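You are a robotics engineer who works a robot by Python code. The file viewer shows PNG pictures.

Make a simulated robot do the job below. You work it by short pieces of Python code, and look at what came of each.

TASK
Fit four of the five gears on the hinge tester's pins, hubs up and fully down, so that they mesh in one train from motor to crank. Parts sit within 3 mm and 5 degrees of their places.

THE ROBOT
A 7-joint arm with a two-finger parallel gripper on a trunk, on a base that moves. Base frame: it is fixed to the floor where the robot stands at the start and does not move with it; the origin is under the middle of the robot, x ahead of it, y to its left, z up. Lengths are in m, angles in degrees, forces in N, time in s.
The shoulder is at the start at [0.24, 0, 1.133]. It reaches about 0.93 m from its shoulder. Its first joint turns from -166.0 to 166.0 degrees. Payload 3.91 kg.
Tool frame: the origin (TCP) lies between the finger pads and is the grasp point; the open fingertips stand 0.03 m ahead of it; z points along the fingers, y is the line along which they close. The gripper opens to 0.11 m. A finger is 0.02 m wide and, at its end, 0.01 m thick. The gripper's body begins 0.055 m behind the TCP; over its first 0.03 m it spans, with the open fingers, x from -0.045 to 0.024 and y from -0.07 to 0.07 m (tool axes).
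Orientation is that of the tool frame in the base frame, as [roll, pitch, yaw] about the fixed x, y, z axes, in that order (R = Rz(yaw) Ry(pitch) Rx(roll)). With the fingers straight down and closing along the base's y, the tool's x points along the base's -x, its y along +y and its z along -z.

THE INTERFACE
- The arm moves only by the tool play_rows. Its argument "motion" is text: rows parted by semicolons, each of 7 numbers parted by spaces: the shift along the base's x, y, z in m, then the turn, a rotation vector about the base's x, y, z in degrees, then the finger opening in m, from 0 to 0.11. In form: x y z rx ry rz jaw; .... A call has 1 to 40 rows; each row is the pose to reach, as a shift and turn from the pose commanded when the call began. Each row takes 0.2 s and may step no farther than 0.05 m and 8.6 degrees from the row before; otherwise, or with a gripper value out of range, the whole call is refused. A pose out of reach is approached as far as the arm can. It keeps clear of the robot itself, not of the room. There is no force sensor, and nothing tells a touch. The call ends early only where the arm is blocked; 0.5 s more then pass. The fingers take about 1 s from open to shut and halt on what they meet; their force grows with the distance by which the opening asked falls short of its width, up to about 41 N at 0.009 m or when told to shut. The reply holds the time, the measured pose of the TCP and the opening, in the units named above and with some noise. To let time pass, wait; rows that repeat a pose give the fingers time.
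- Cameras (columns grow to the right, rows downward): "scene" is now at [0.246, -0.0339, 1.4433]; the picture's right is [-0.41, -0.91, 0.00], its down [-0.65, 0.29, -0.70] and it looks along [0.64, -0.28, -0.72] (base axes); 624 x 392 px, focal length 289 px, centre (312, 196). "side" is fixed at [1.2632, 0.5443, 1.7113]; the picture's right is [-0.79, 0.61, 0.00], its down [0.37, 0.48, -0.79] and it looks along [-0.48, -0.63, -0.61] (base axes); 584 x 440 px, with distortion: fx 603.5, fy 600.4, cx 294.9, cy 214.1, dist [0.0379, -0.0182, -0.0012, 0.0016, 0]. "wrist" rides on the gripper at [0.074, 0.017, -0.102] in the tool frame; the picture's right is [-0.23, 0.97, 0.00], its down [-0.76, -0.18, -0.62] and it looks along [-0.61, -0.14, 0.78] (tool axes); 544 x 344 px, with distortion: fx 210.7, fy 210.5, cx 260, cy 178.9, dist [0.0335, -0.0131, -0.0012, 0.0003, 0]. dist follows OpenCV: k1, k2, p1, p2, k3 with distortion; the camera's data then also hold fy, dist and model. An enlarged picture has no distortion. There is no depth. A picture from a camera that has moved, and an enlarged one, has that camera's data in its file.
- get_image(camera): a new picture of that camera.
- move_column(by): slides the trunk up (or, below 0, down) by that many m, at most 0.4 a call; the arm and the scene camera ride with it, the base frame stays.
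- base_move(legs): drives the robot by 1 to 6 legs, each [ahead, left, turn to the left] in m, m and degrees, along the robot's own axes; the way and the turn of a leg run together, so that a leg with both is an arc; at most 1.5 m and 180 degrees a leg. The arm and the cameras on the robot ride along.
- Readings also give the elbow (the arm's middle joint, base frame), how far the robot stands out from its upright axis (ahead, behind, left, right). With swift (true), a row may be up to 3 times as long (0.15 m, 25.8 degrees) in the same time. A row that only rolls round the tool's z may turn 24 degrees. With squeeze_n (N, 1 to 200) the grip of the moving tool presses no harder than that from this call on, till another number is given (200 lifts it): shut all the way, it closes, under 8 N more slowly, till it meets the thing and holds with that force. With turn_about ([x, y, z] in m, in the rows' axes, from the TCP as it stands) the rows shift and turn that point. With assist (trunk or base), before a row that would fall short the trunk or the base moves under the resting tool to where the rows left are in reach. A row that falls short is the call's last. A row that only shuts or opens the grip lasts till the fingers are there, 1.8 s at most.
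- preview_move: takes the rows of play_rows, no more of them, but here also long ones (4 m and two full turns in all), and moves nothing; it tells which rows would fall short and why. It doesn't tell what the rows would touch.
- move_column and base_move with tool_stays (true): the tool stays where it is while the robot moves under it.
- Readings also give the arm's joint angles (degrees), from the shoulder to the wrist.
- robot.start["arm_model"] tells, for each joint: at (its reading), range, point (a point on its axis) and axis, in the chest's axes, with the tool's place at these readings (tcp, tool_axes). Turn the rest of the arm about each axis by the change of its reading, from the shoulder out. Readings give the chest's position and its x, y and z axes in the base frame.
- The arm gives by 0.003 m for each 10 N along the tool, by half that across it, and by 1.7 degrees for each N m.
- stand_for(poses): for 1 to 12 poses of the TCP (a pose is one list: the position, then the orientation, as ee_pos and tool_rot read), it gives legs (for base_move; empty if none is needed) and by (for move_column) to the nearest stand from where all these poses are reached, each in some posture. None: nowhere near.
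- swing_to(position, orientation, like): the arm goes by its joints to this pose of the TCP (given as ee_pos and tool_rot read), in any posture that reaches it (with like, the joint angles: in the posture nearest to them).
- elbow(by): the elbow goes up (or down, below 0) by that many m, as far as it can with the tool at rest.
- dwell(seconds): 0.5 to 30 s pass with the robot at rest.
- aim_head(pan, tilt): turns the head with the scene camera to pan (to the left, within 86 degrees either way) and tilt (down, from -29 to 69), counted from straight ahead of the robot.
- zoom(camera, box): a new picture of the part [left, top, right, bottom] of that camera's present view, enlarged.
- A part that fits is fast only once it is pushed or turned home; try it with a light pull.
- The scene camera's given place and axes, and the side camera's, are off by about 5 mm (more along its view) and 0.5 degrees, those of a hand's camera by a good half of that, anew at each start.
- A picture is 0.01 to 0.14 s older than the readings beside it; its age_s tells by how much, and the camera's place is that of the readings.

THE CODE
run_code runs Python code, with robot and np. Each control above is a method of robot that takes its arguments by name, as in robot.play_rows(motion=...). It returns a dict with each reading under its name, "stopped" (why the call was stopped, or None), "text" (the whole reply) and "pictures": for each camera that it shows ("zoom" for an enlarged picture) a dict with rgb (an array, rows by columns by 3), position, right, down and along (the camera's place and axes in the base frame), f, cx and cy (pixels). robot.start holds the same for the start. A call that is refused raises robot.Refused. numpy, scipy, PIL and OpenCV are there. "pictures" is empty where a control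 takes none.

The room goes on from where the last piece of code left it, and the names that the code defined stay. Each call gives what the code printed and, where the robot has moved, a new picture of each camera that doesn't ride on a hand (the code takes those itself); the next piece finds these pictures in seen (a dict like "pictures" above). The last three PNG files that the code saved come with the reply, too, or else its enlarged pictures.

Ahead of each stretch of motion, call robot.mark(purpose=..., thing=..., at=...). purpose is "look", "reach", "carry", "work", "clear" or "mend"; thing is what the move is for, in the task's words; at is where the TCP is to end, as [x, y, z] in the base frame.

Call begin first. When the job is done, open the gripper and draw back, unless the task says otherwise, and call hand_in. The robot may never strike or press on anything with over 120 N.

Request:
begin()

```text
The code runs in /workdir/runs/start0.
time: 0.0
ee_pos: [0.4263, -0.3716, 1.1605]
tool_rot: [179.9, 0.0, 180.0]
gripper_width: 0.1102
joint angles: [1.9, 114.5, 70.5, 108.6, 60.3, 98.9, 62.8]
elbow: [0.5606, -0.0457, 1.2915]
trunk travel left (down, up): [-0.648, 0.035]
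robot x, y, heading: [-0.0011, 0.0017, 0.2]
stands out: [0.637, 0.34, 0.34, 0.442]
chest position: [0.1402, -0.0001, 1.1334]
chest axes: [[1.0, 0.0, 0.0], [0.0, 1.0, 0.0], [0.0, 0.0, 1.0]]
head pan, tilt: [-24.1, 45.7]
at 0 s; pictures: scene, side
```

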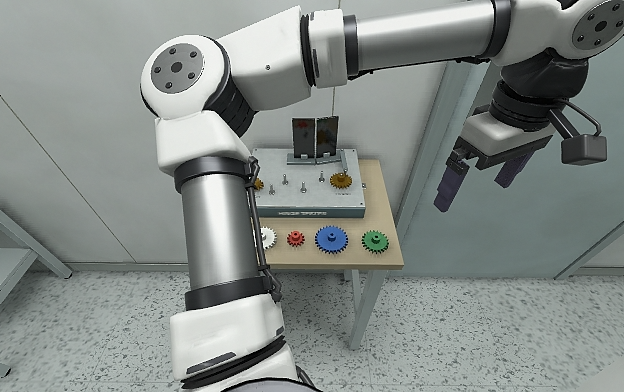

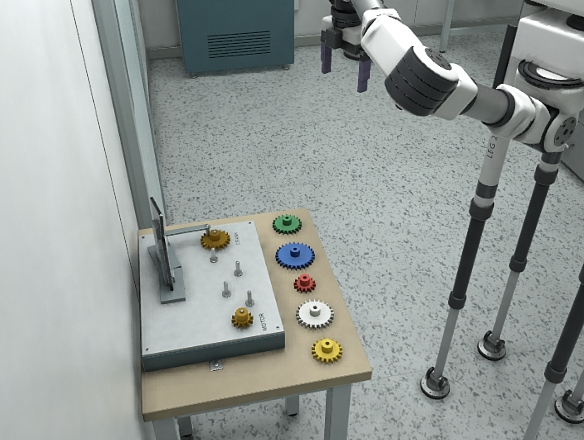

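```python
from PIL import Image
import cv2, json
print(robot.start.keys())
print(robot.start['arm_model'])
for k,v in robot.start['pictures'].items():
    print(k,{a:b for a,b in v.items() if a!='rgb'})
def save(p,name):
    Image.fromarray(p['rgb']).save(name)
z1=robot.zoom(camera='side',box=[190,205,290,345]); save(z1['pictures']['zoom'],'z1.png')
z2=robot.zoom(camera='side',box=[260,205,370,375]); save(z2['pictures']['zoom'],'z2.png')
z3=robot.zoom(camera='scene',box=[245,140,400,270]); save(z3['pictures']['zoom'],'z3.png')
for z in (z1,z2,z3):
    print(z['text']); print({a:b for a,b in z['pictures']['zoom'].items() if a!='rgb'}, z['pictures']['zoom']['rgb'].shape)
```

```text
dict_keys(['stopped', 'text', 'time', 'ee_pos', 'tool_rot', 'gripper_width', 'joint angles', 'elbow', 'trunk travel left (down, up)', 'robot x, y, heading', 'stands out', 'chest position', 'chest axes', 'head pan, tilt', 'pictures', 'arm_model'])
{'at': [1.93, 114.5, 70.5, 108.59, 60.26, 98.95, 62.84], 'range': [[-164.0, 164.0], [-66.0, 124.0], [-147.0, 147.0], [2.0, 147.0], [-164.0, 164.0], [-115.0, 115.0], [-172.0, 172.0]], 'point': [[0.1, 0.0, 0.1], [0.1, 0.0, 0.0], [0.1982, -0.0033, 0.0448], [0.4214, -0.0441, 0.16], [0.3979, -0.1569, 0.1952], [0.2875, -0.372, 0.2334], [0.2875, -0.372, 0.1634]], 'axis': [[0.0, 0.0, -1.0], [-0.0336, -0.9994, 0.0], [0.9094, -0.0306, 0.4147], [0.3794, -0.3468, -0.8577], [-0.4511, -0.8788, 0.1558], [0.8896, -0.4567, -0.0001], [-0.0002, -0.0002, -1.0]], 'slides': [False, False, False, False, False, False, False], 'tcp': [0.2874, -0.372, 0.0284], 'tool_axes': [[-1.0, 0.0003, 0.0002], [0.0003, 1.0, -0.0002], [-0.0002, -0.0002, -1.0]]}
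scene {'position': array([ 0.246 , -0.0339,  1.4433]), 'right': array([-0.408, -0.913,  0.   ]), 'down': array([-0.6537,  0.2922, -0.698 ]), 'along': array([ 0.6373, -0.2848, -0.7161]), 'f': 288.9, 'cx': 312.0, 'cy': 196.0, 'age_s': 0.04}
wrist {'position': array([ 0.3555, -0.356 ,  1.264 ]), 'right': array([ 2.266e-01,  9.740e-01, -5.000e-04]), 'down': array([ 0.7615, -0.1768,  0.6237]), 'along': array([ 0.6074, -0.1417, -0.7817]), 'f': 210.7, 'cx': 260.0, 'cy': 178.9, 'fy': 210.5, 'dist': array([ 0.0335, -0.0131, -0.0012,  0.0003,  0.    ]), 'model': 'radial', 'age_s': 0.036}
side {'position': array([1.2632, 0.5443, 1.7113]), 'right': array([-0.7937,  0.6083,  0.    ]), 'down': array([ 0.3702,  0.483 , -0.7935]), 'along': array([-0.4827, -0.6298, -0.6086]), 'f': 603.5, 'cx': 294.9, 'cy': 214.1, 'fy': 600.4, 'dist': array([ 0.0379, -0.0182, -0.0012,  0.0016,  0.    ]), 'model': 'radial', 'age_s': 0.028}
3.15 times; it has an f, cx and cy of its own
{'position': array([1.2632, 0.5443, 1.7113]), 'right': array([-0.7937,  0.6083,  0.    ]), 'down': array([ 0.3702,  0.483 , -0.7935]), 'along': array([-0.4827, -0.6298, -0.6086]), 'f': 1900.3, 'cx': 464.7, 'cy': 28.9, 'age_s': 0.028} (443, 584, 3)
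2.60 times; it has an f, cx and cy of its own
{'position': array([1.2632, 0.5443, 1.7113]), 'right': array([-0.7937,  0.6083,  0.    ]), 'down': array([ 0.3702,  0.483 , -0.7935]), 'along': array([-0.4827, -0.6298, -0.6086]), 'f': 1566.6, 'cx': 239.9, 'cy': 23.6, 'age_s': 0.028} (443, 584, 3)
3.02 times; it has an f, cx and cy of its own
{'position': array([ 0.246 , -0.0339,  1.4433]), 'right': array([-0.408, -0.913,  0.   ]), 'down': array([-0.6537,  0.2922, -0.698 ]), 'along': array([ 0.6373, -0.2848, -0.7161]), 'f': 871.3, 'cx': 280.3, 'cy': 168.9, 'age_s': 0.04} (392, 624, 3)
at 0 s; pictures: z1.png, z2.png, z3.png
```

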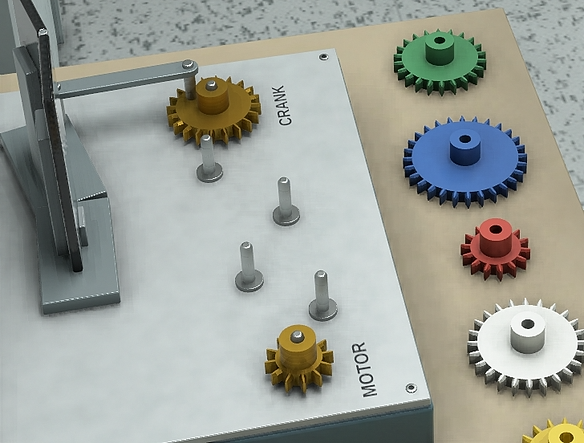

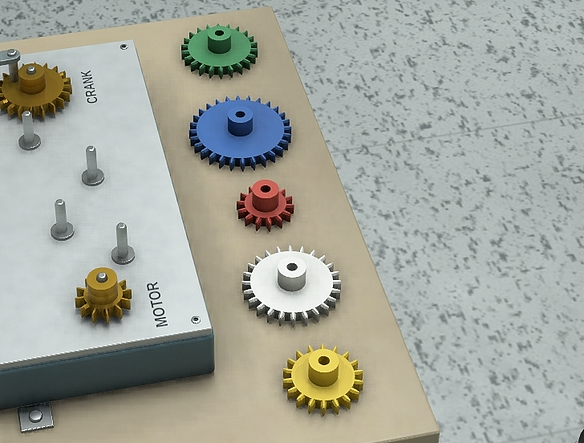

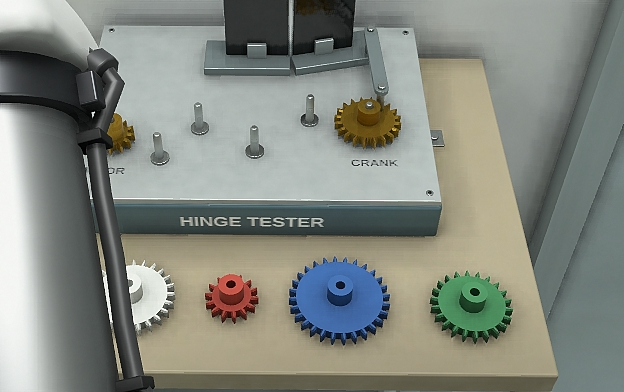

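```python
Z={}
def zoom(cam,cx,cy,w=97,name=None):
    W,H={'side':(584,440),'scene':(624,392),'wrist':(544,344)}[cam]
    h=w*H/W
    r=robot.zoom(camera=cam,box=[int(cx-w/2),int(cy-h/2),int(cx+w/2),int(cy+h/2)])
    p=r['pictures']['zoom']
    if name: Z[name]=p
    return p
def up(p,name,s=2,crop=None):
    im=p['rgb']
    if crop: im=im[crop[1]:crop[3],crop[0]:crop[2]]
    Image.fromarray(im).resize((int(im.shape[1]*s),int(im.shape[0]*s)),Image.BICUBIC).save(name)
p=zoom('side',232,255,name='s_a'); up(p,'a.png')
p=zoom('side',240,303,name='s_b'); up(p,'b.png')
p=zoom('side',292,242,name='s_c'); up(p,'c.png')
p=zoom('side',310,298,name='s_d')
p=zoom('side',322,335,name='s_e')
for k,p in Z.items(): print(k,p['f'],p['cx'],p['cy'],p['rgb'].shape)
```

```text
s_a 3636.4 673.7 -23.3 (443, 584, 3)
s_b 3633.2 625.3 -313.1 (443, 584, 3)
s_c 3633.2 312.4 55.7 (443, 584, 3)
s_d 3633.2 204.2 -283.0 (443, 584, 3)
s_e 3636.4 132.0 -507.1 (443, 584, 3)
at 0 s; pictures: a.png, b.png, c.png
```

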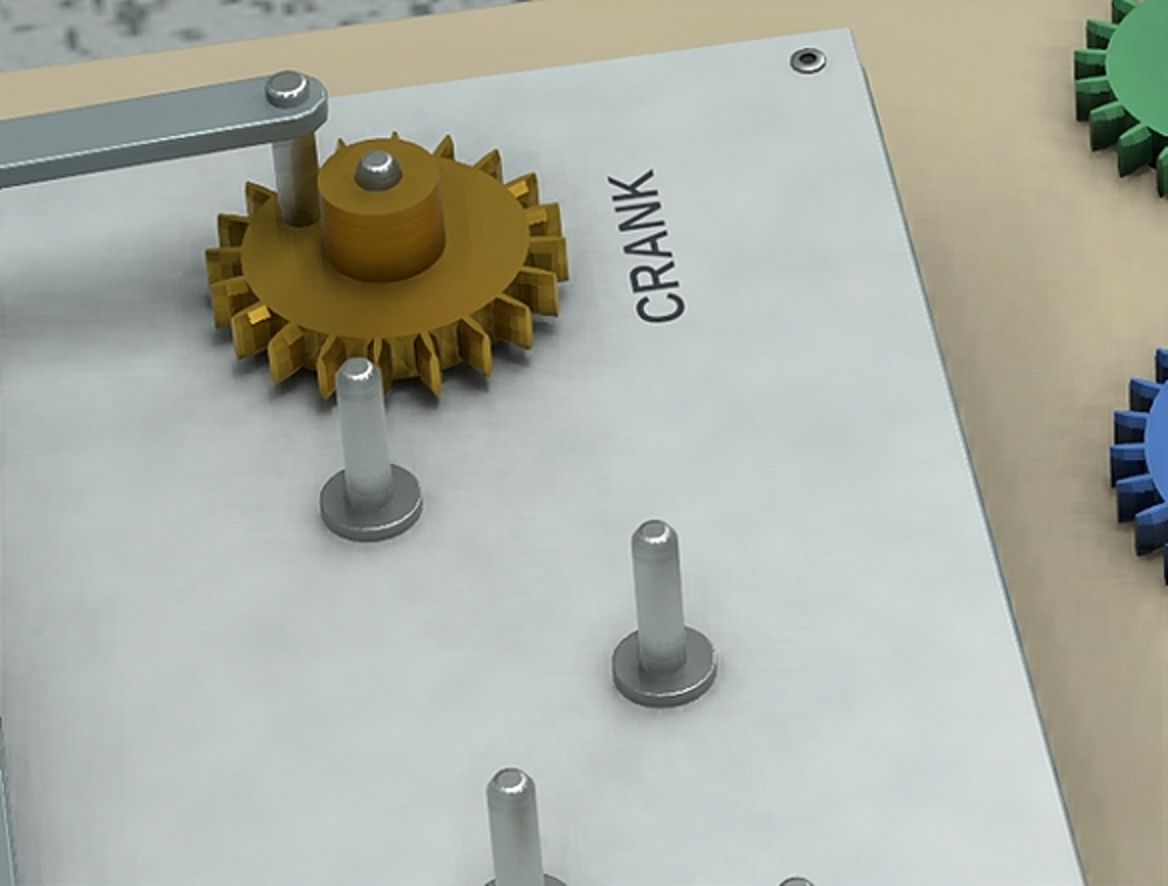

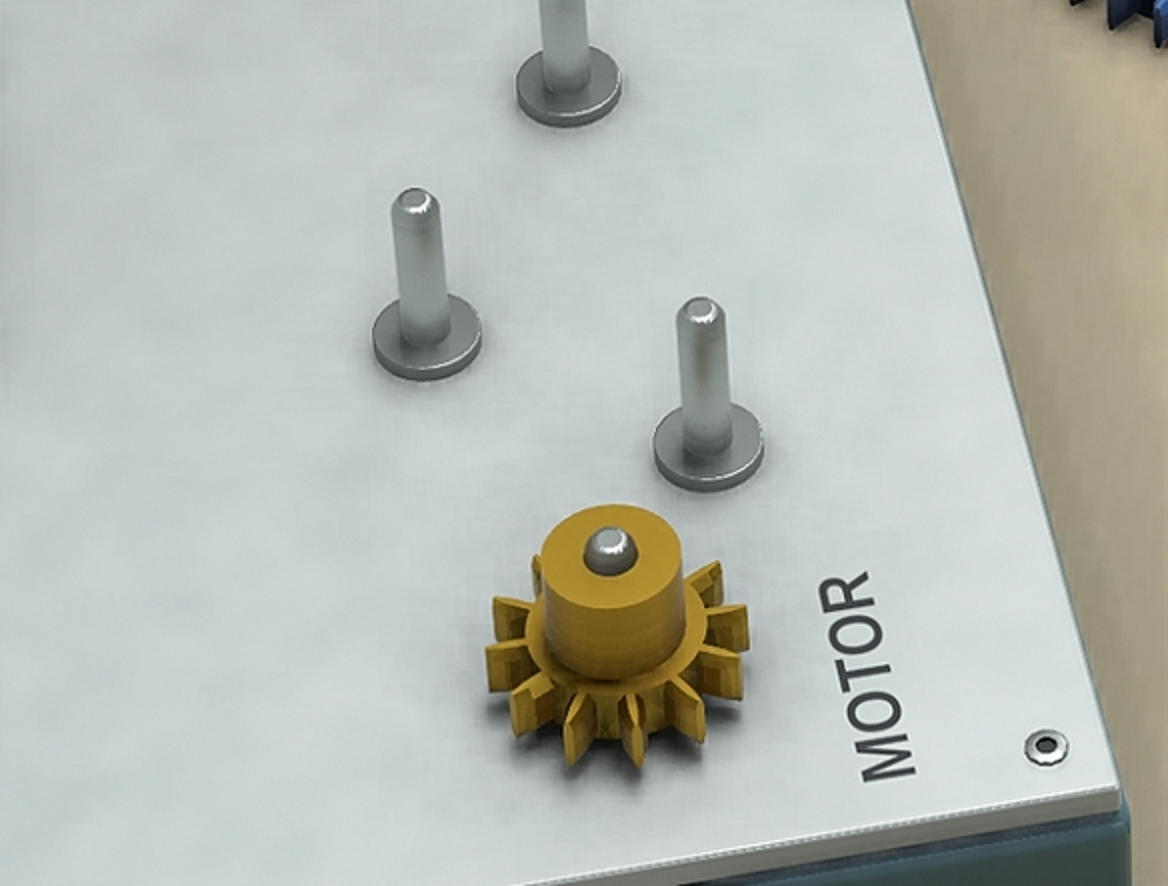

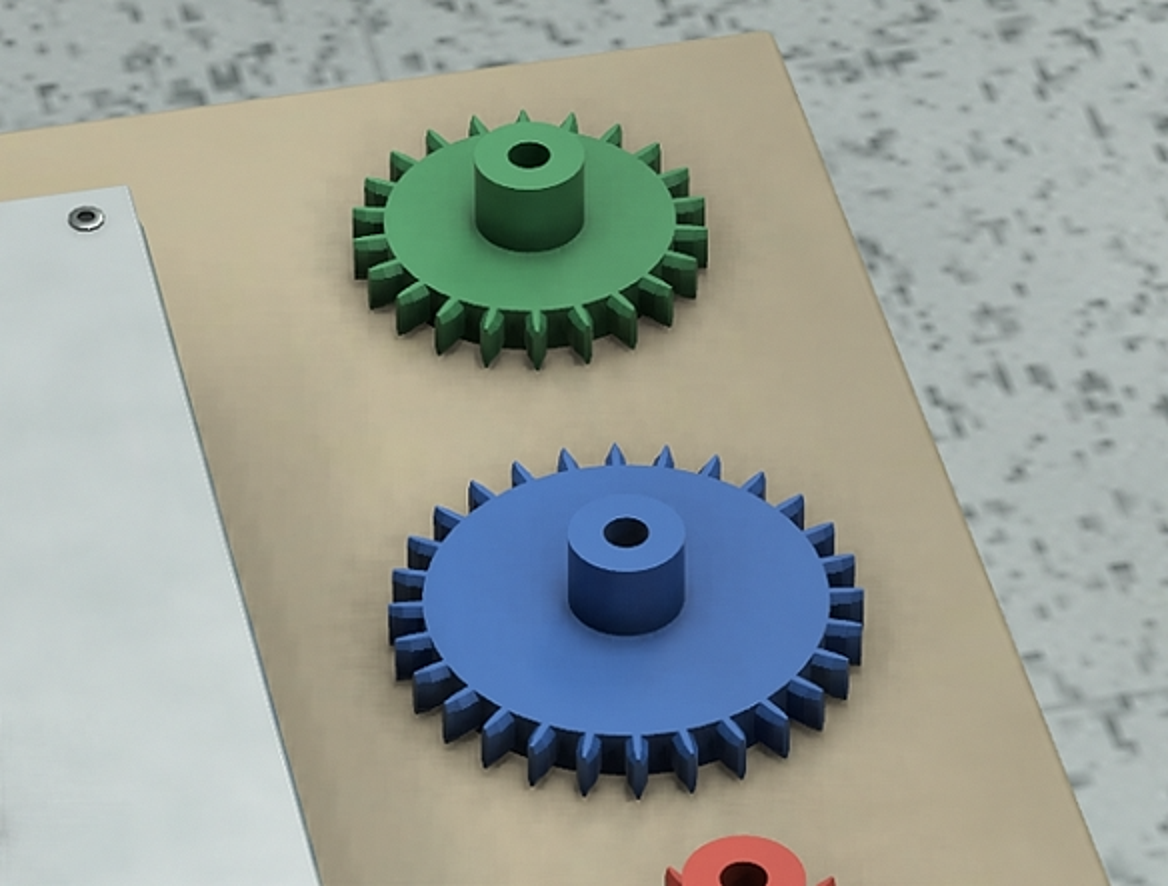

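```python
up(Z['s_d'],'a.png'); up(Z['s_e'],'b.png')
p=zoom('scene',305,183,w=104,name='c_a'); up(p,'c.png')
p=zoom('scene',300,238,w=104,name='c_b')
p=zoom('scene',352,238,w=104,name='c_c')
for k,p in Z.items(): print(k,p['f'],p['cx'],p['cy'],p['rgb'].shape)
```

```text
s_a 3636.4 673.7 -23.3 (443, 584, 3)
s_b 3633.2 625.3 -313.1 (443, 584, 3)
s_c 3633.2 312.4 55.7 (443, 584, 3)
s_d 3633.2 204.2 -283.0 (443, 584, 3)
s_e 3636.4 132.0 -507.1 (443, 584, 3)
c_a 1733.6 354.0 277.0 (392, 624, 3)
c_b 1733.6 384.0 -53.0 (392, 624, 3)
c_c 1733.6 72.0 -53.0 (392, 624, 3)
at 0 s; pictures: a.png, b.png, c.png
```

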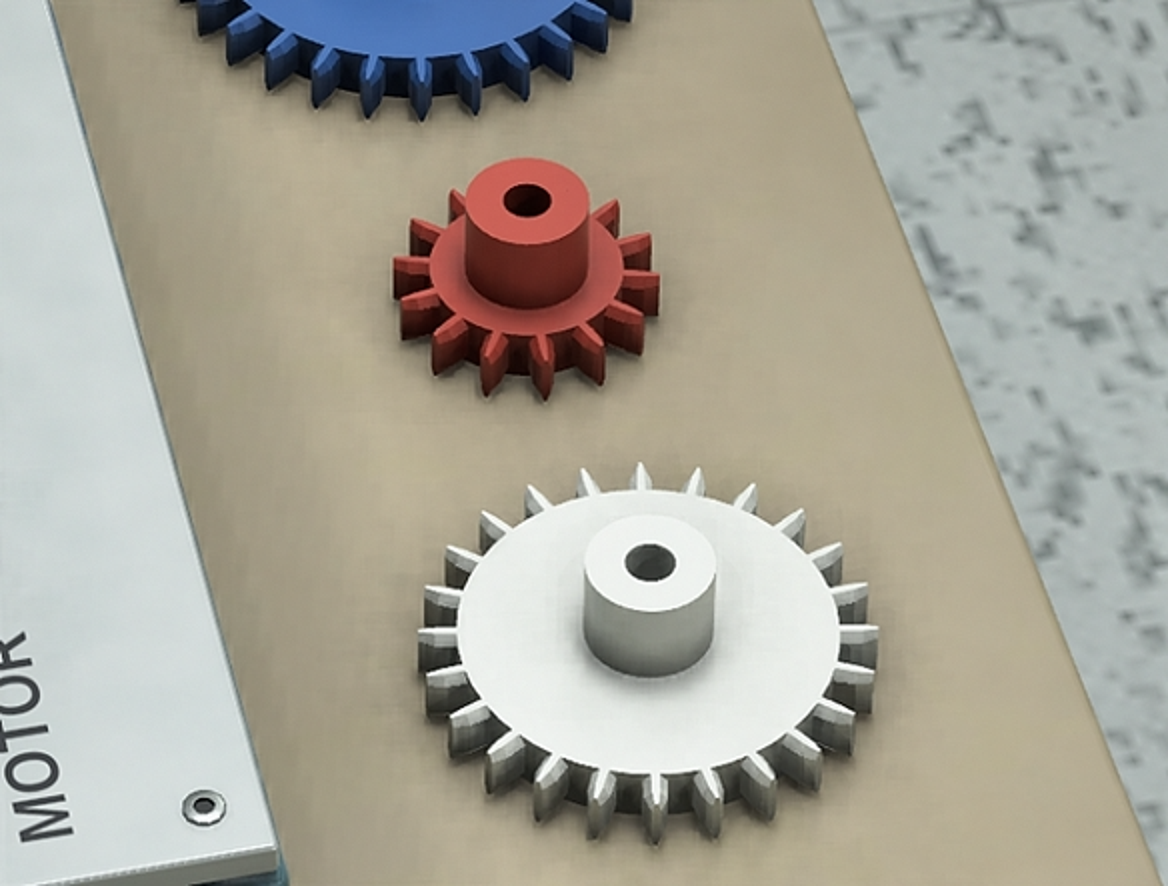

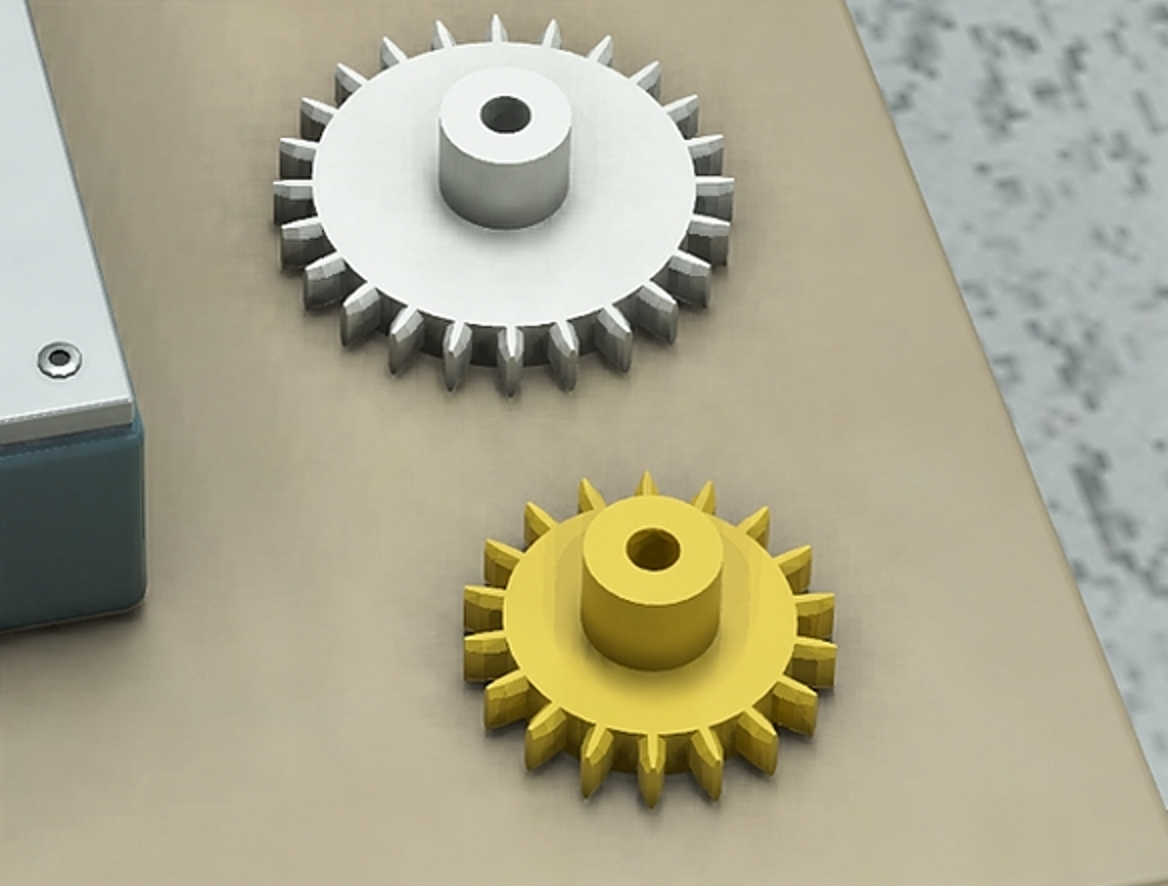

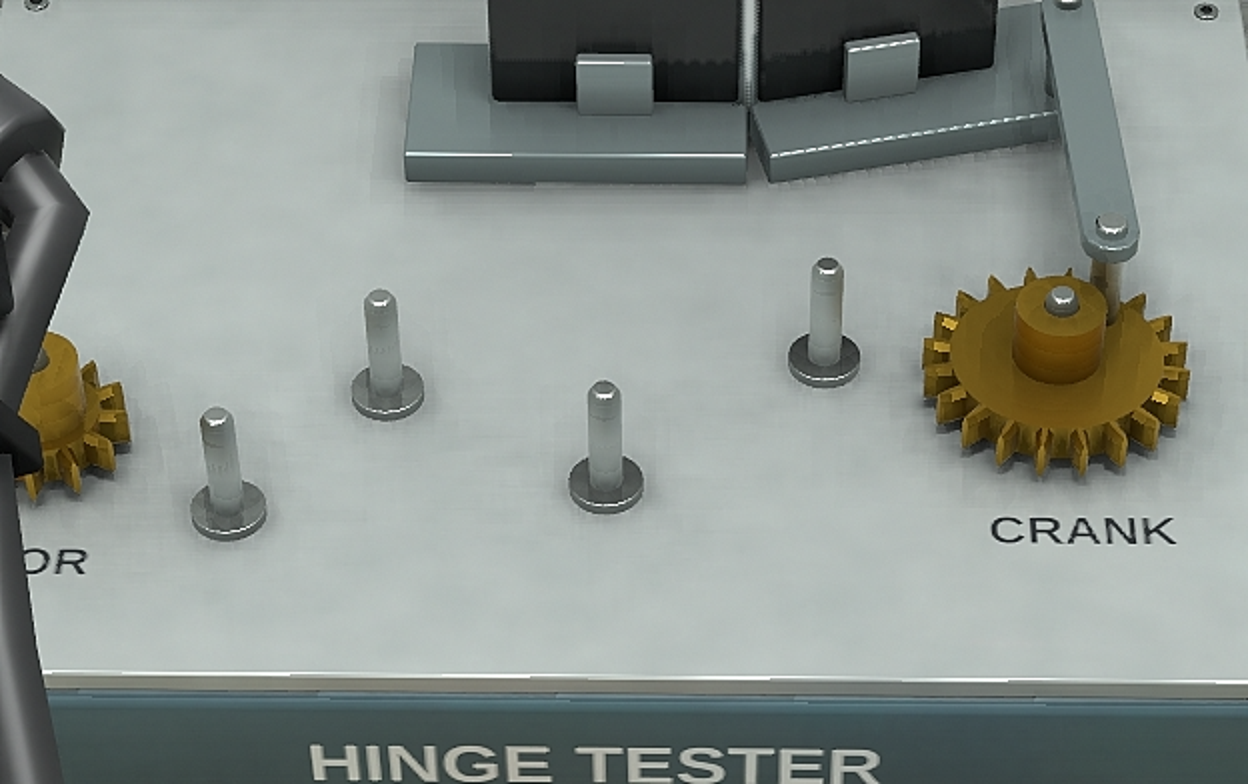

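```python
up(Z['c_b'],'a.png'); up(Z['c_c'],'b.png')
```

```text
at 0 s; pictures: a.png, b.png
```

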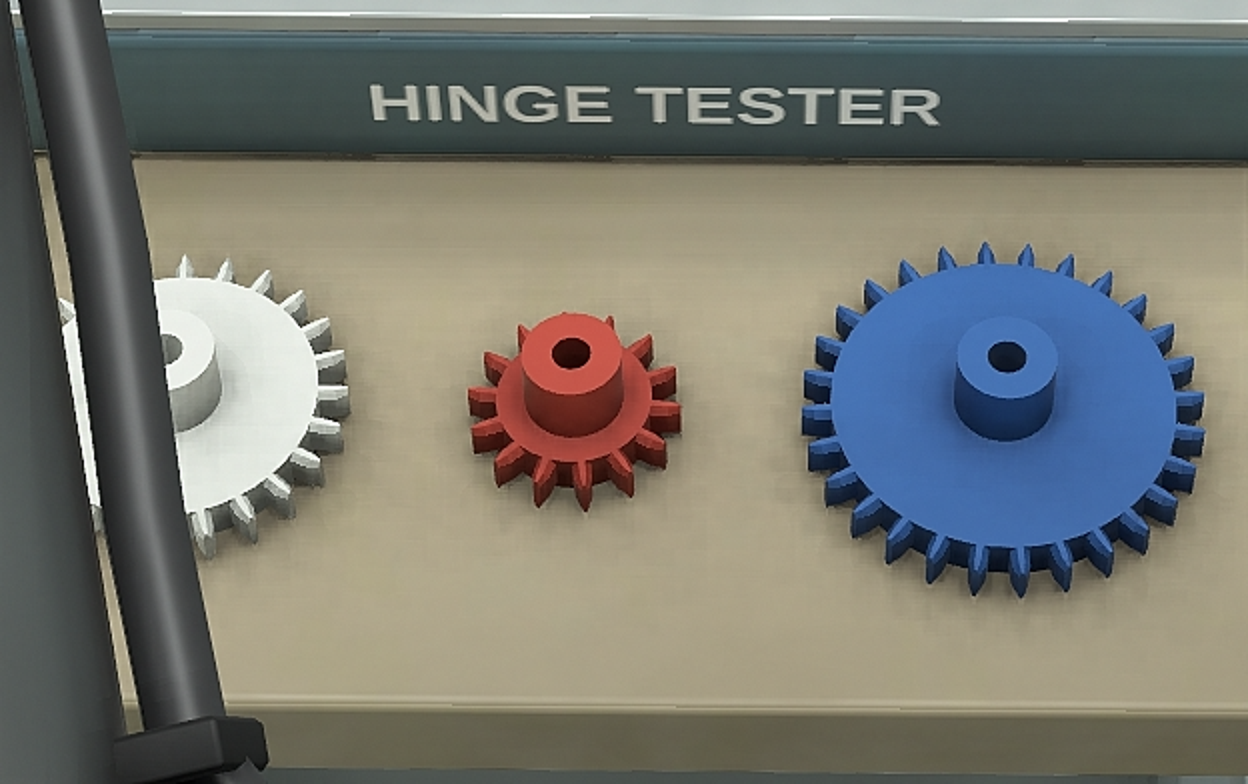

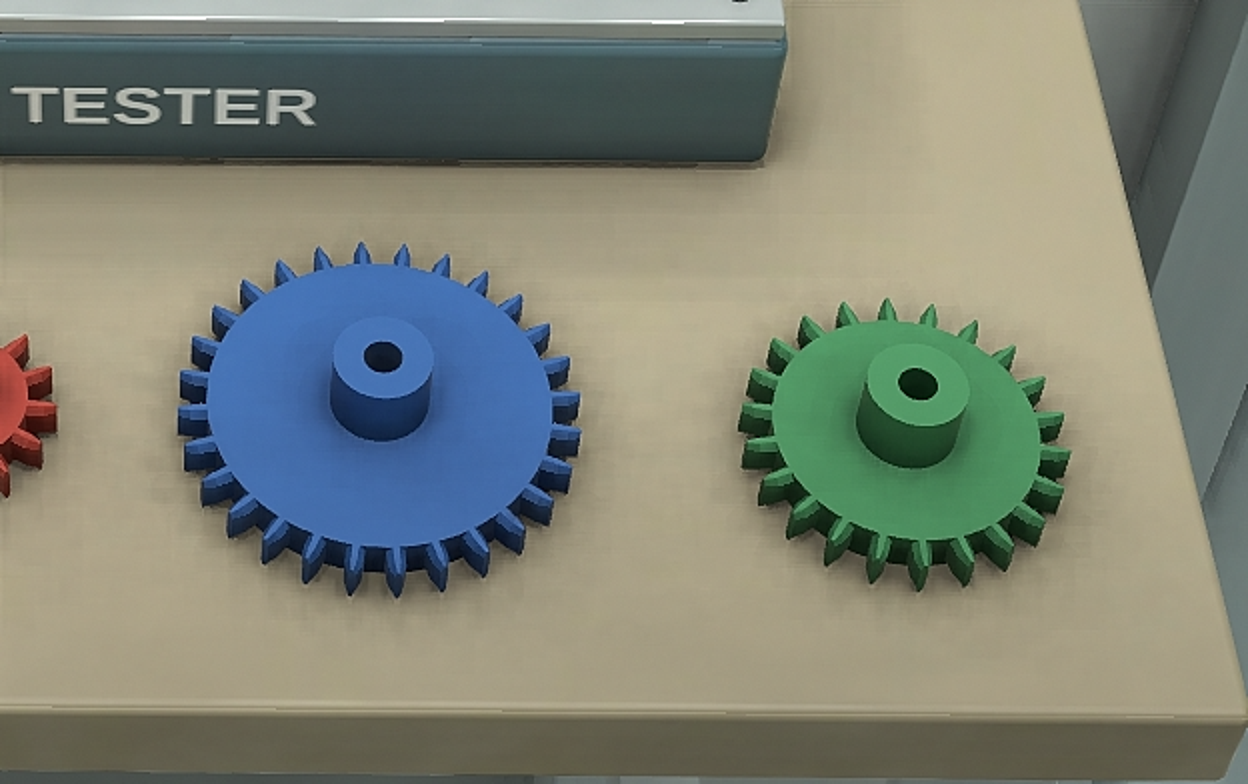

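```python
def ray(p,u,v):
    if 'dist' in p and p['dist'] is not None:
        K=np.array([[p['f'],0,p['cx']],[0,p.get('fy',p['f']),p['cy']],[0,0,1]])
        x,y=cv2.undistortPoints(np.array([[[u,v]]],float),K,np.array(p['dist']))[0,0]
    else:
        x=(u-p['cx'])/p['f']; y=(v-p['cy'])/p['f']
    d=x*np.array(p['right'])+y*np.array(p['down'])+np.array(p['along'])
    return np.array(p['position']),d/np.linalg.norm(d)
def tri(rays):
    A=np.zeros((3,3));b=np.zeros(3)
    for o,d in rays:
        M=np.eye(3)-np.outer(d,d);A+=M;b+=M@o
    X=np.linalg.solve(A,b)
    return X,[np.linalg.norm(np.cross(X-o,d)) for o,d in rays]
def onz(r,z):
    o,d=r; return o+d*(z-o[2])/d[2]
def R2(n,u,v): return ray(Z[n],u/2,v/2)
obs={'p1':[('s_b',700,307),('c_a',216,415)],'p2':[('s_b',414,199),('c_a',379,296)],'p3':[('s_a',654,530),('c_a',603,387)],
'p4':[('s_a',358,369),('c_a',827,264)],'crank':[('s_a',377,160),('c_a',1063,294)],
'w1':[('s_b',708,442),('c_a',228,506)],'w2':[('s_b',427,331),('c_a',387,389)],'w3':[('s_a',664,662),('c_a',606,481)],'w4':[('s_a',371,496),('c_a',824,357)],
'green':[('s_c',529,155),('c_c',917,383)],'blue':[('s_c',625,532),('c_c',383,356)],'red':[('s_d',527,200),('c_b',571,353)]}
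P={}
np.set_printoptions(precision=4,suppress=True,linewidth=160)
for k,o in obs.items():
    P[k],e=tri([R2(*a) for a in o]); print(k,P[k],np.round(e,4))
zt=np.mean([P[k][2] for k in('p1','p2','p3','p4')]); zh=np.mean([P[k][2] for k in('green','blue','red')])
S={k:onz(R2(*obs[k][0]),zt) for k in('p1','p2','p3','p4','crank')}
S['motor']=onz(R2('s_b',610,538),zt)
for k in('green','blue','red'): S[k]=onz(R2(*obs[k][0]),zh)
S['white']=onz(R2('s_d',649,562),zh);S['yellow']=onz(R2('s_e',653,549),zh)
for k in S: print(k,S[k])
ch=['motor','p1','p2','p3','p4','crank']
for i,a in enumerate(ch):
    print(a,[round(1000*np.linalg.norm((S[a]-S[b])[:2]),1) for b in ch])
```

```text
p1 [ 0.8283 -0.1683  0.8874] [0.0006 0.0006]
p2 [ 0.8515 -0.2171  0.8877] [0.0008 0.0008]
p3 [ 0.7998 -0.2538  0.8875] [0.001 0.001]
p4 [ 0.8177 -0.3203  0.8876] [0.0013 0.0013]
crank [ 0.7848 -0.3677  0.8873] [0.0012 0.0012]
w1 [ 0.8286 -0.1681  0.8571] [0.0006 0.0006]
w2 [ 0.8513 -0.217   0.8574] [0.0007 0.0007]
w3 [ 0.7997 -0.2539  0.8569] [0.0008 0.0008]
w4 [ 0.8175 -0.3205  0.8575] [0.0009 0.0009]
green [ 0.5875 -0.3696  0.8297] [0.001 0.001]
blue [ 0.6416 -0.2675  0.8294] [0.0007 0.0007]
red [ 0.6815 -0.181   0.8294] [0.0004 0.0004]
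p1 [ 0.8284 -0.1674  0.8875]
p2 [ 0.8514 -0.2161  0.8875]
p3 [ 0.7999 -0.2525  0.8875]
p4 [ 0.8178 -0.3185  0.8875]
crank [ 0.7851 -0.3657  0.8875]
motor [ 0.8675 -0.1343  0.8875]
green [ 0.5875 -0.3685  0.8295]
blue [ 0.6417 -0.2665  0.8295]
red [ 0.6815 -0.1804  0.8295]
white [ 0.7191 -0.1     0.8295]
yellow [ 0.7589 -0.0141  0.8295]
motor [np.float64(0.0), np.float64(51.3), np.float64(83.4), np.float64(136.2), np.float64(190.9), np.float64(245.7)]
p1 [np.float64(51.3), np.float64(0.0), np.float64(53.9), np.float64(89.7), np.float64(151.5), np.float64(203.0)]
p2 [np.float64(83.4), np.float64(53.9), np.float64(0.0), np.float64(63.1), np.float64(107.8), np.float64(163.6)]
p3 [np.float64(136.2), np.float64(89.7), np.float64(63.1), np.float64(0.0), np.float64(68.4), np.float64(114.2)]
p4 [np.float64(190.9), np.float64(151.5), np.float64(107.8), np.float64(68.4), np.float64(0.0), np.float64(57.4)]
crank [np.float64(245.7), np.float64(203.0), np.float64(163.6), np.float64(114.2), np.float64(57.4), np.float64(0.0)]
at 0 s; pictures: none, as the robot has not moved
```

```python
def proj(p,X):
    X=np.atleast_2d(X)-np.array(p['position'])
    x=X@np.array(p['right']);y=X@np.array(p['down']);z=X@np.array(p['along'])
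    x=x/z;y=y/z
    if 'dist' in p and p['dist'] is not None:
        k1,k2,p1,p2,k3=p['dist'];r2=x*x+y*y;c=1+k1*r2+k2*r2*r2+k3*r2**3
        x,y=x*c+2*p1*x*y+p2*(r2+2*x*x),y*c+p1*(r2+2*y*y)+2*p2*x*y
    return np.stack([p['f']*x+p['cx'],p.get('fy',p['f'])*y+p['cy']],-1)
def rect(p,c,z,half=0.05,n=500):
    # top view: image right = +x, image up = +y
    g=(np.arange(n)+.5)/n*2*half-half
    xx,yy=np.meshgrid(c[0]+g,c[1]-g)
    uv=proj(p,np.stack([xx.ravel(),yy.ravel(),np.full(n*n,z)],-1)).reshape(n,n,2).astype(np.float32)-0.5
    return cv2.remap(p['rgb'],uv[...,0],uv[...,1],cv2.INTER_CUBIC)
# heights
def height_at(n,u,v,xy):
    o,d=R2(n,u,v); t=((np.array(xy[:2])-o[:2])@d[:2])/(d[:2]@d[:2]); return (o+t*d)
print('blue disc top centre',height_at('s_c',626,599,S['blue']))
print('white disc',height_at('s_d',648,631,S['white']))
print('motor hub top',height_at('s_b',611,555,S['motor']))
print('crank disc',height_at('s_a',385,246,S['crank']),'hub top',height_at('s_a',379,176,S['crank']))
for nm,o in {'tablecorner':[('s_c',770,33),('c_c',1246,716)],'platecorner':[('s_c',128,187),('c_c',784,21)]}.items():
    print(nm,tri([R2(*a) for a in o]))
ims=[]
for k,n in (('green','s_c'),('blue','s_c'),('red','s_d'),('white','s_d'),('yellow','s_e')):
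    ims.append(rect(Z[n],S[k],0.8095,n=400))
ims.append(rect(Z['s_b'],S['motor'],0.867,n=400)); ims.append(rect(Z['s_a'],S['crank'],0.867,n=400)); ims.append(rect(Z['c_a'],P['crank'],0.867,n=400))
Image.fromarray(np.vstack([np.hstack(ims[:4]),np.hstack(ims[4:])])).save('a.png')
```

```text
blue disc top centre [ 0.6416 -0.2664  0.813 ]
white disc [ 0.719  -0.0999  0.813 ]
motor hub top [ 0.8675 -0.1343  0.8838]
crank disc [ 0.7853 -0.3658  0.8675] hub top [ 0.7851 -0.3657  0.8838]
tablecorner (array([ 0.5018, -0.4004,  0.8025]), [np.float64(0.0009825583579898425), np.float64(0.0009825583579899354)])
platecorner (array([ 0.6727, -0.3841,  0.8537]), [np.float64(0.001448649931661748), np.float64(0.0014486499316616194)])
at 0 s; pictures: a.png
```

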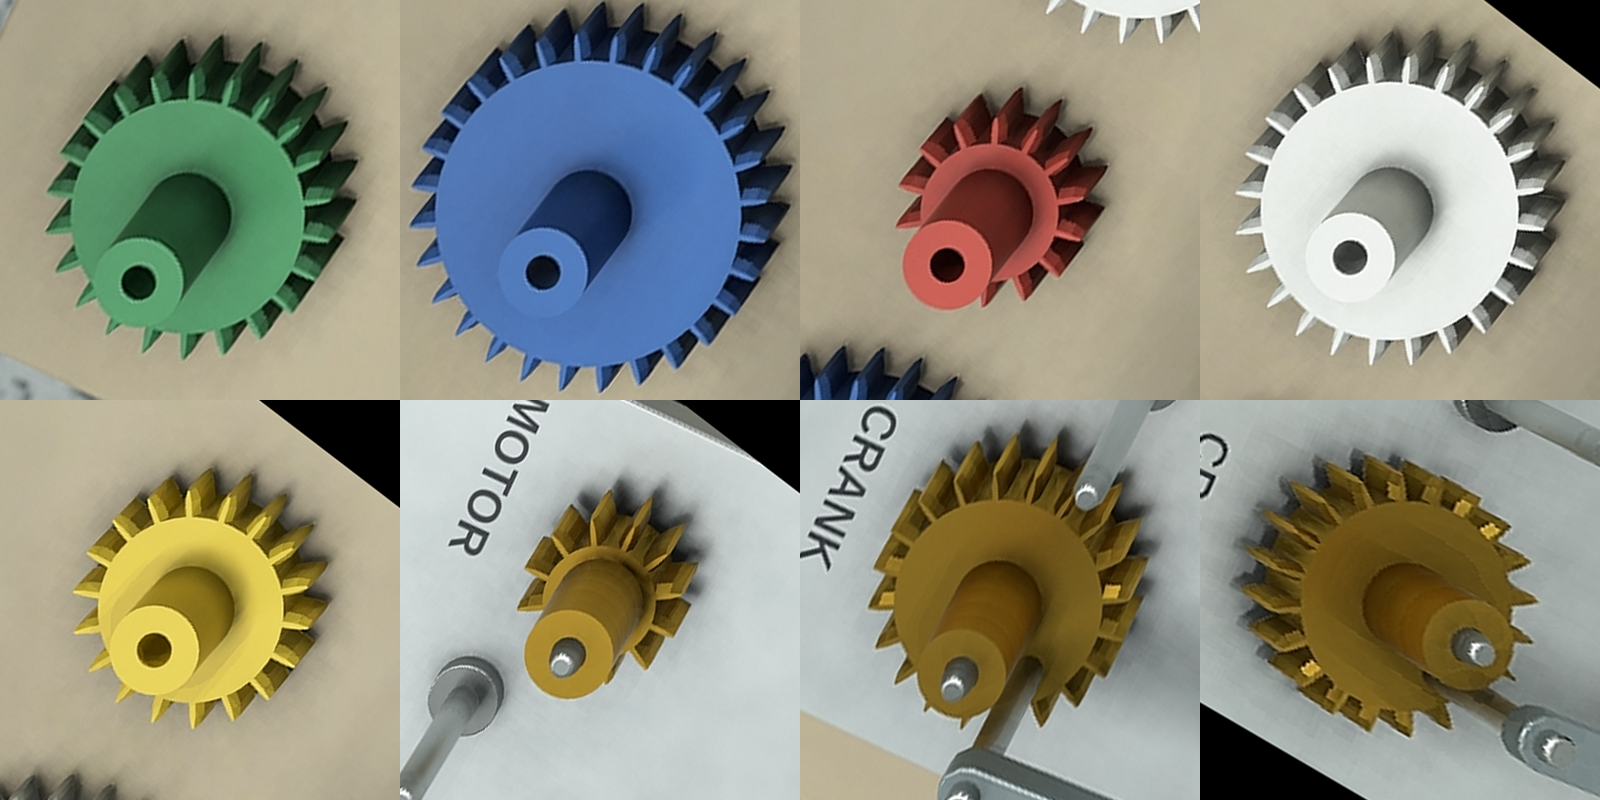

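```python
r=robot.get_image(camera='wrist'); w0=r['pictures']['wrist']; up(w0,'a.png'); print(r['text'])
p=zoom('side',170,250,w=160,name='s_h'); up(p,'b.png')
p=zoom('scene',318,140,w=104,name='c_h'); up(p,'c.png')
```

```text
taken
at 0 s; pictures: a.png, b.png, c.png
```

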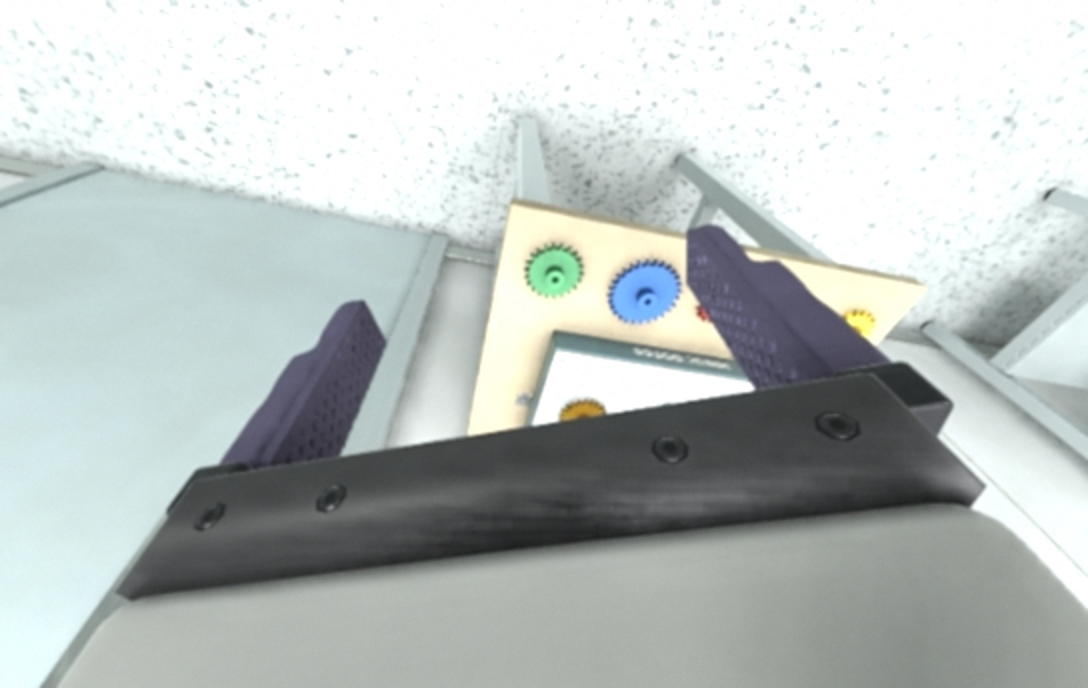

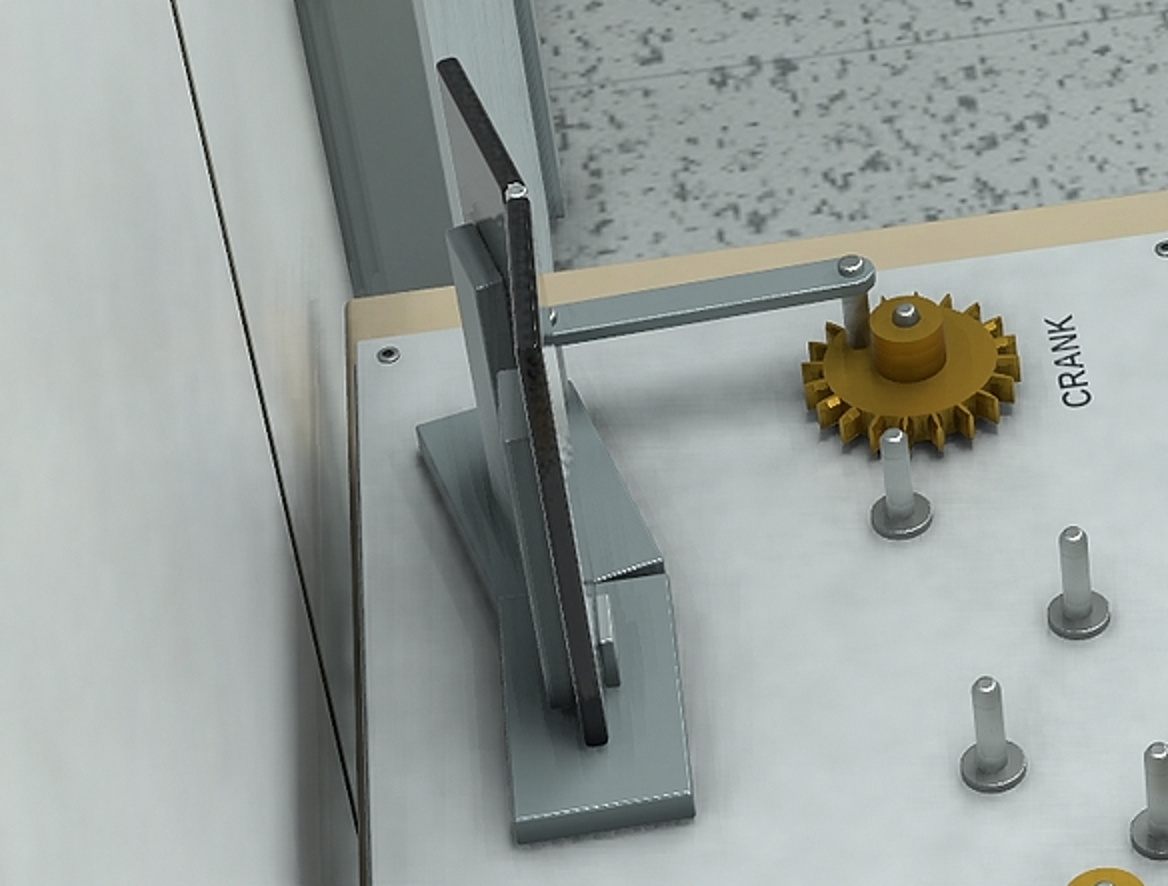

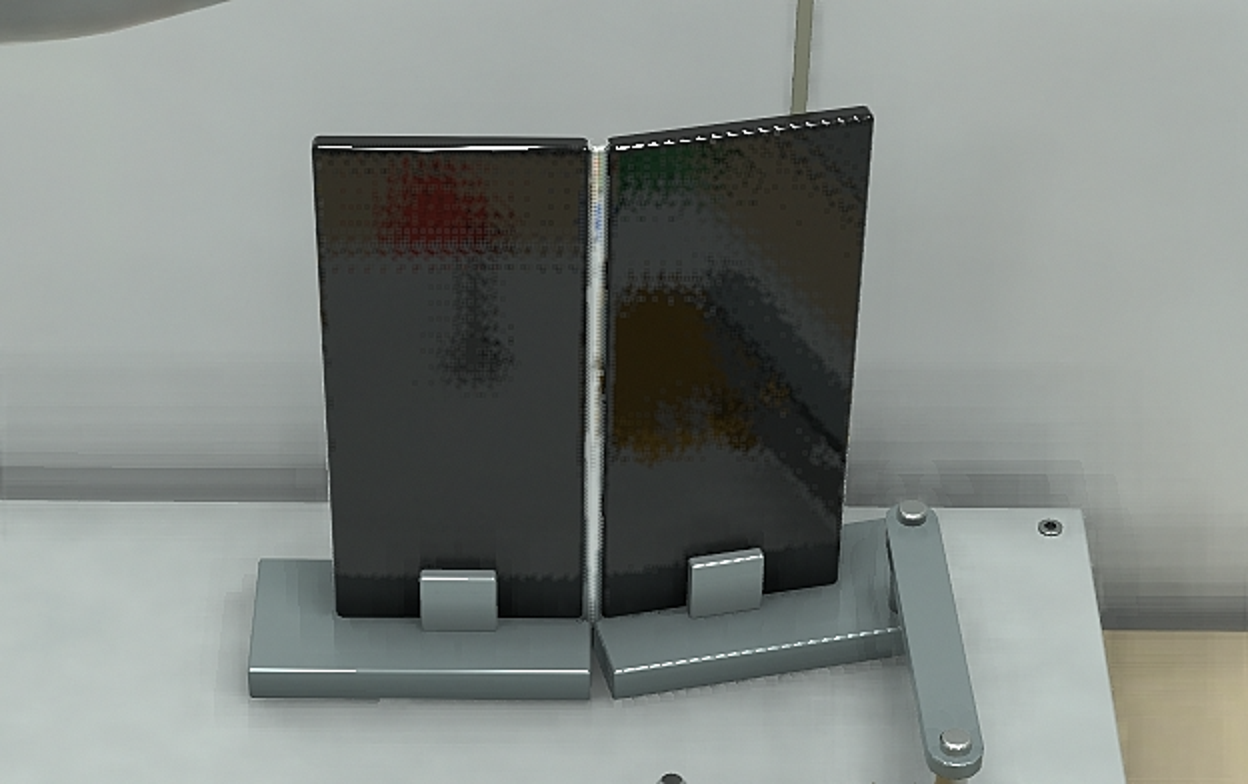

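```python
for nm,o in {'hingetop':[('s_h',515,190),('c_h',598,146)],'ph_left_top':[('s_h',529,345),('c_h',314,141)],'ph_right_top':[('s_h',447,61),('c_h',870,110)],
 'linkpin':[('s_h',851,263),('c_h',955,740)],'screw':[('s_h',388,354),('c_h',1049,526)]}.items():
    P[nm],e=tri([R2(*a) for a in o]); print(nm,P[nm],e)
a=onz(R2('s_a',808,60),0.854);b=onz(R2('s_b',1046,745),0.854);print(a,b,np.degrees(np.arctan2(*(b-a)[1::-1])))
u=(b-a)/np.linalg.norm(b-a); n=np.array([u[1],-u[0],0]); print(n)
for k in ['motor','p1','p2','p3','p4','crank']: print(k,(P['hingetop']-S[k])@n,(P['ph_left_top']-S[k])@n)
z=robot.zoom(camera='wrist',box=[240,100,440,225])['pictures']['zoom']; up(z,'a.png'); Z['w0']=z
p=zoom('side',345,60,w=97,name='s_g'); up(p,'b.png')
p=zoom('scene',500,160,w=200,name='c_g'); up(p,'c.png')
```

```text
hingetop [ 0.9092 -0.3415  1.0061] [np.float64(0.0012635983428974842), np.float64(0.0012635983428976557)]
ph_left_top [ 0.937  -0.2802  1.0073] [np.float64(0.0011946821692733593), np.float64(0.0011946821692732164)]
ph_right_top [ 0.8964 -0.407   1.0059] [np.float64(0.0022532213616320933), np.float64(0.0022532213616321757)]
linkpin [ 0.7924 -0.3841  0.8979] [np.float64(0.0011587814096697977), np.float64(0.001158781409669344)]
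screw [ 0.9034 -0.4784  0.8569] [np.float64(0.0013473964916707506), np.float64(0.0013473964916705748)]
[ 0.6849 -0.3788  0.854 ] [ 0.8217 -0.084   0.854 ] 65.09269243903391
[ 0.907  -0.4212  0.    ]
motor 0.12513349061385579 0.12451503634395258
p1 0.14662436052784142 0.14600590625793822
p2 0.10524742668360762 0.10462897241370439
p3 0.13666768425747902 0.1360492299875758
p4 0.09259056850914058 0.09197211423923736
crank 0.1023492057521603 0.10173075148225709
at 0 s; pictures: a.png, b.png, c.png
```

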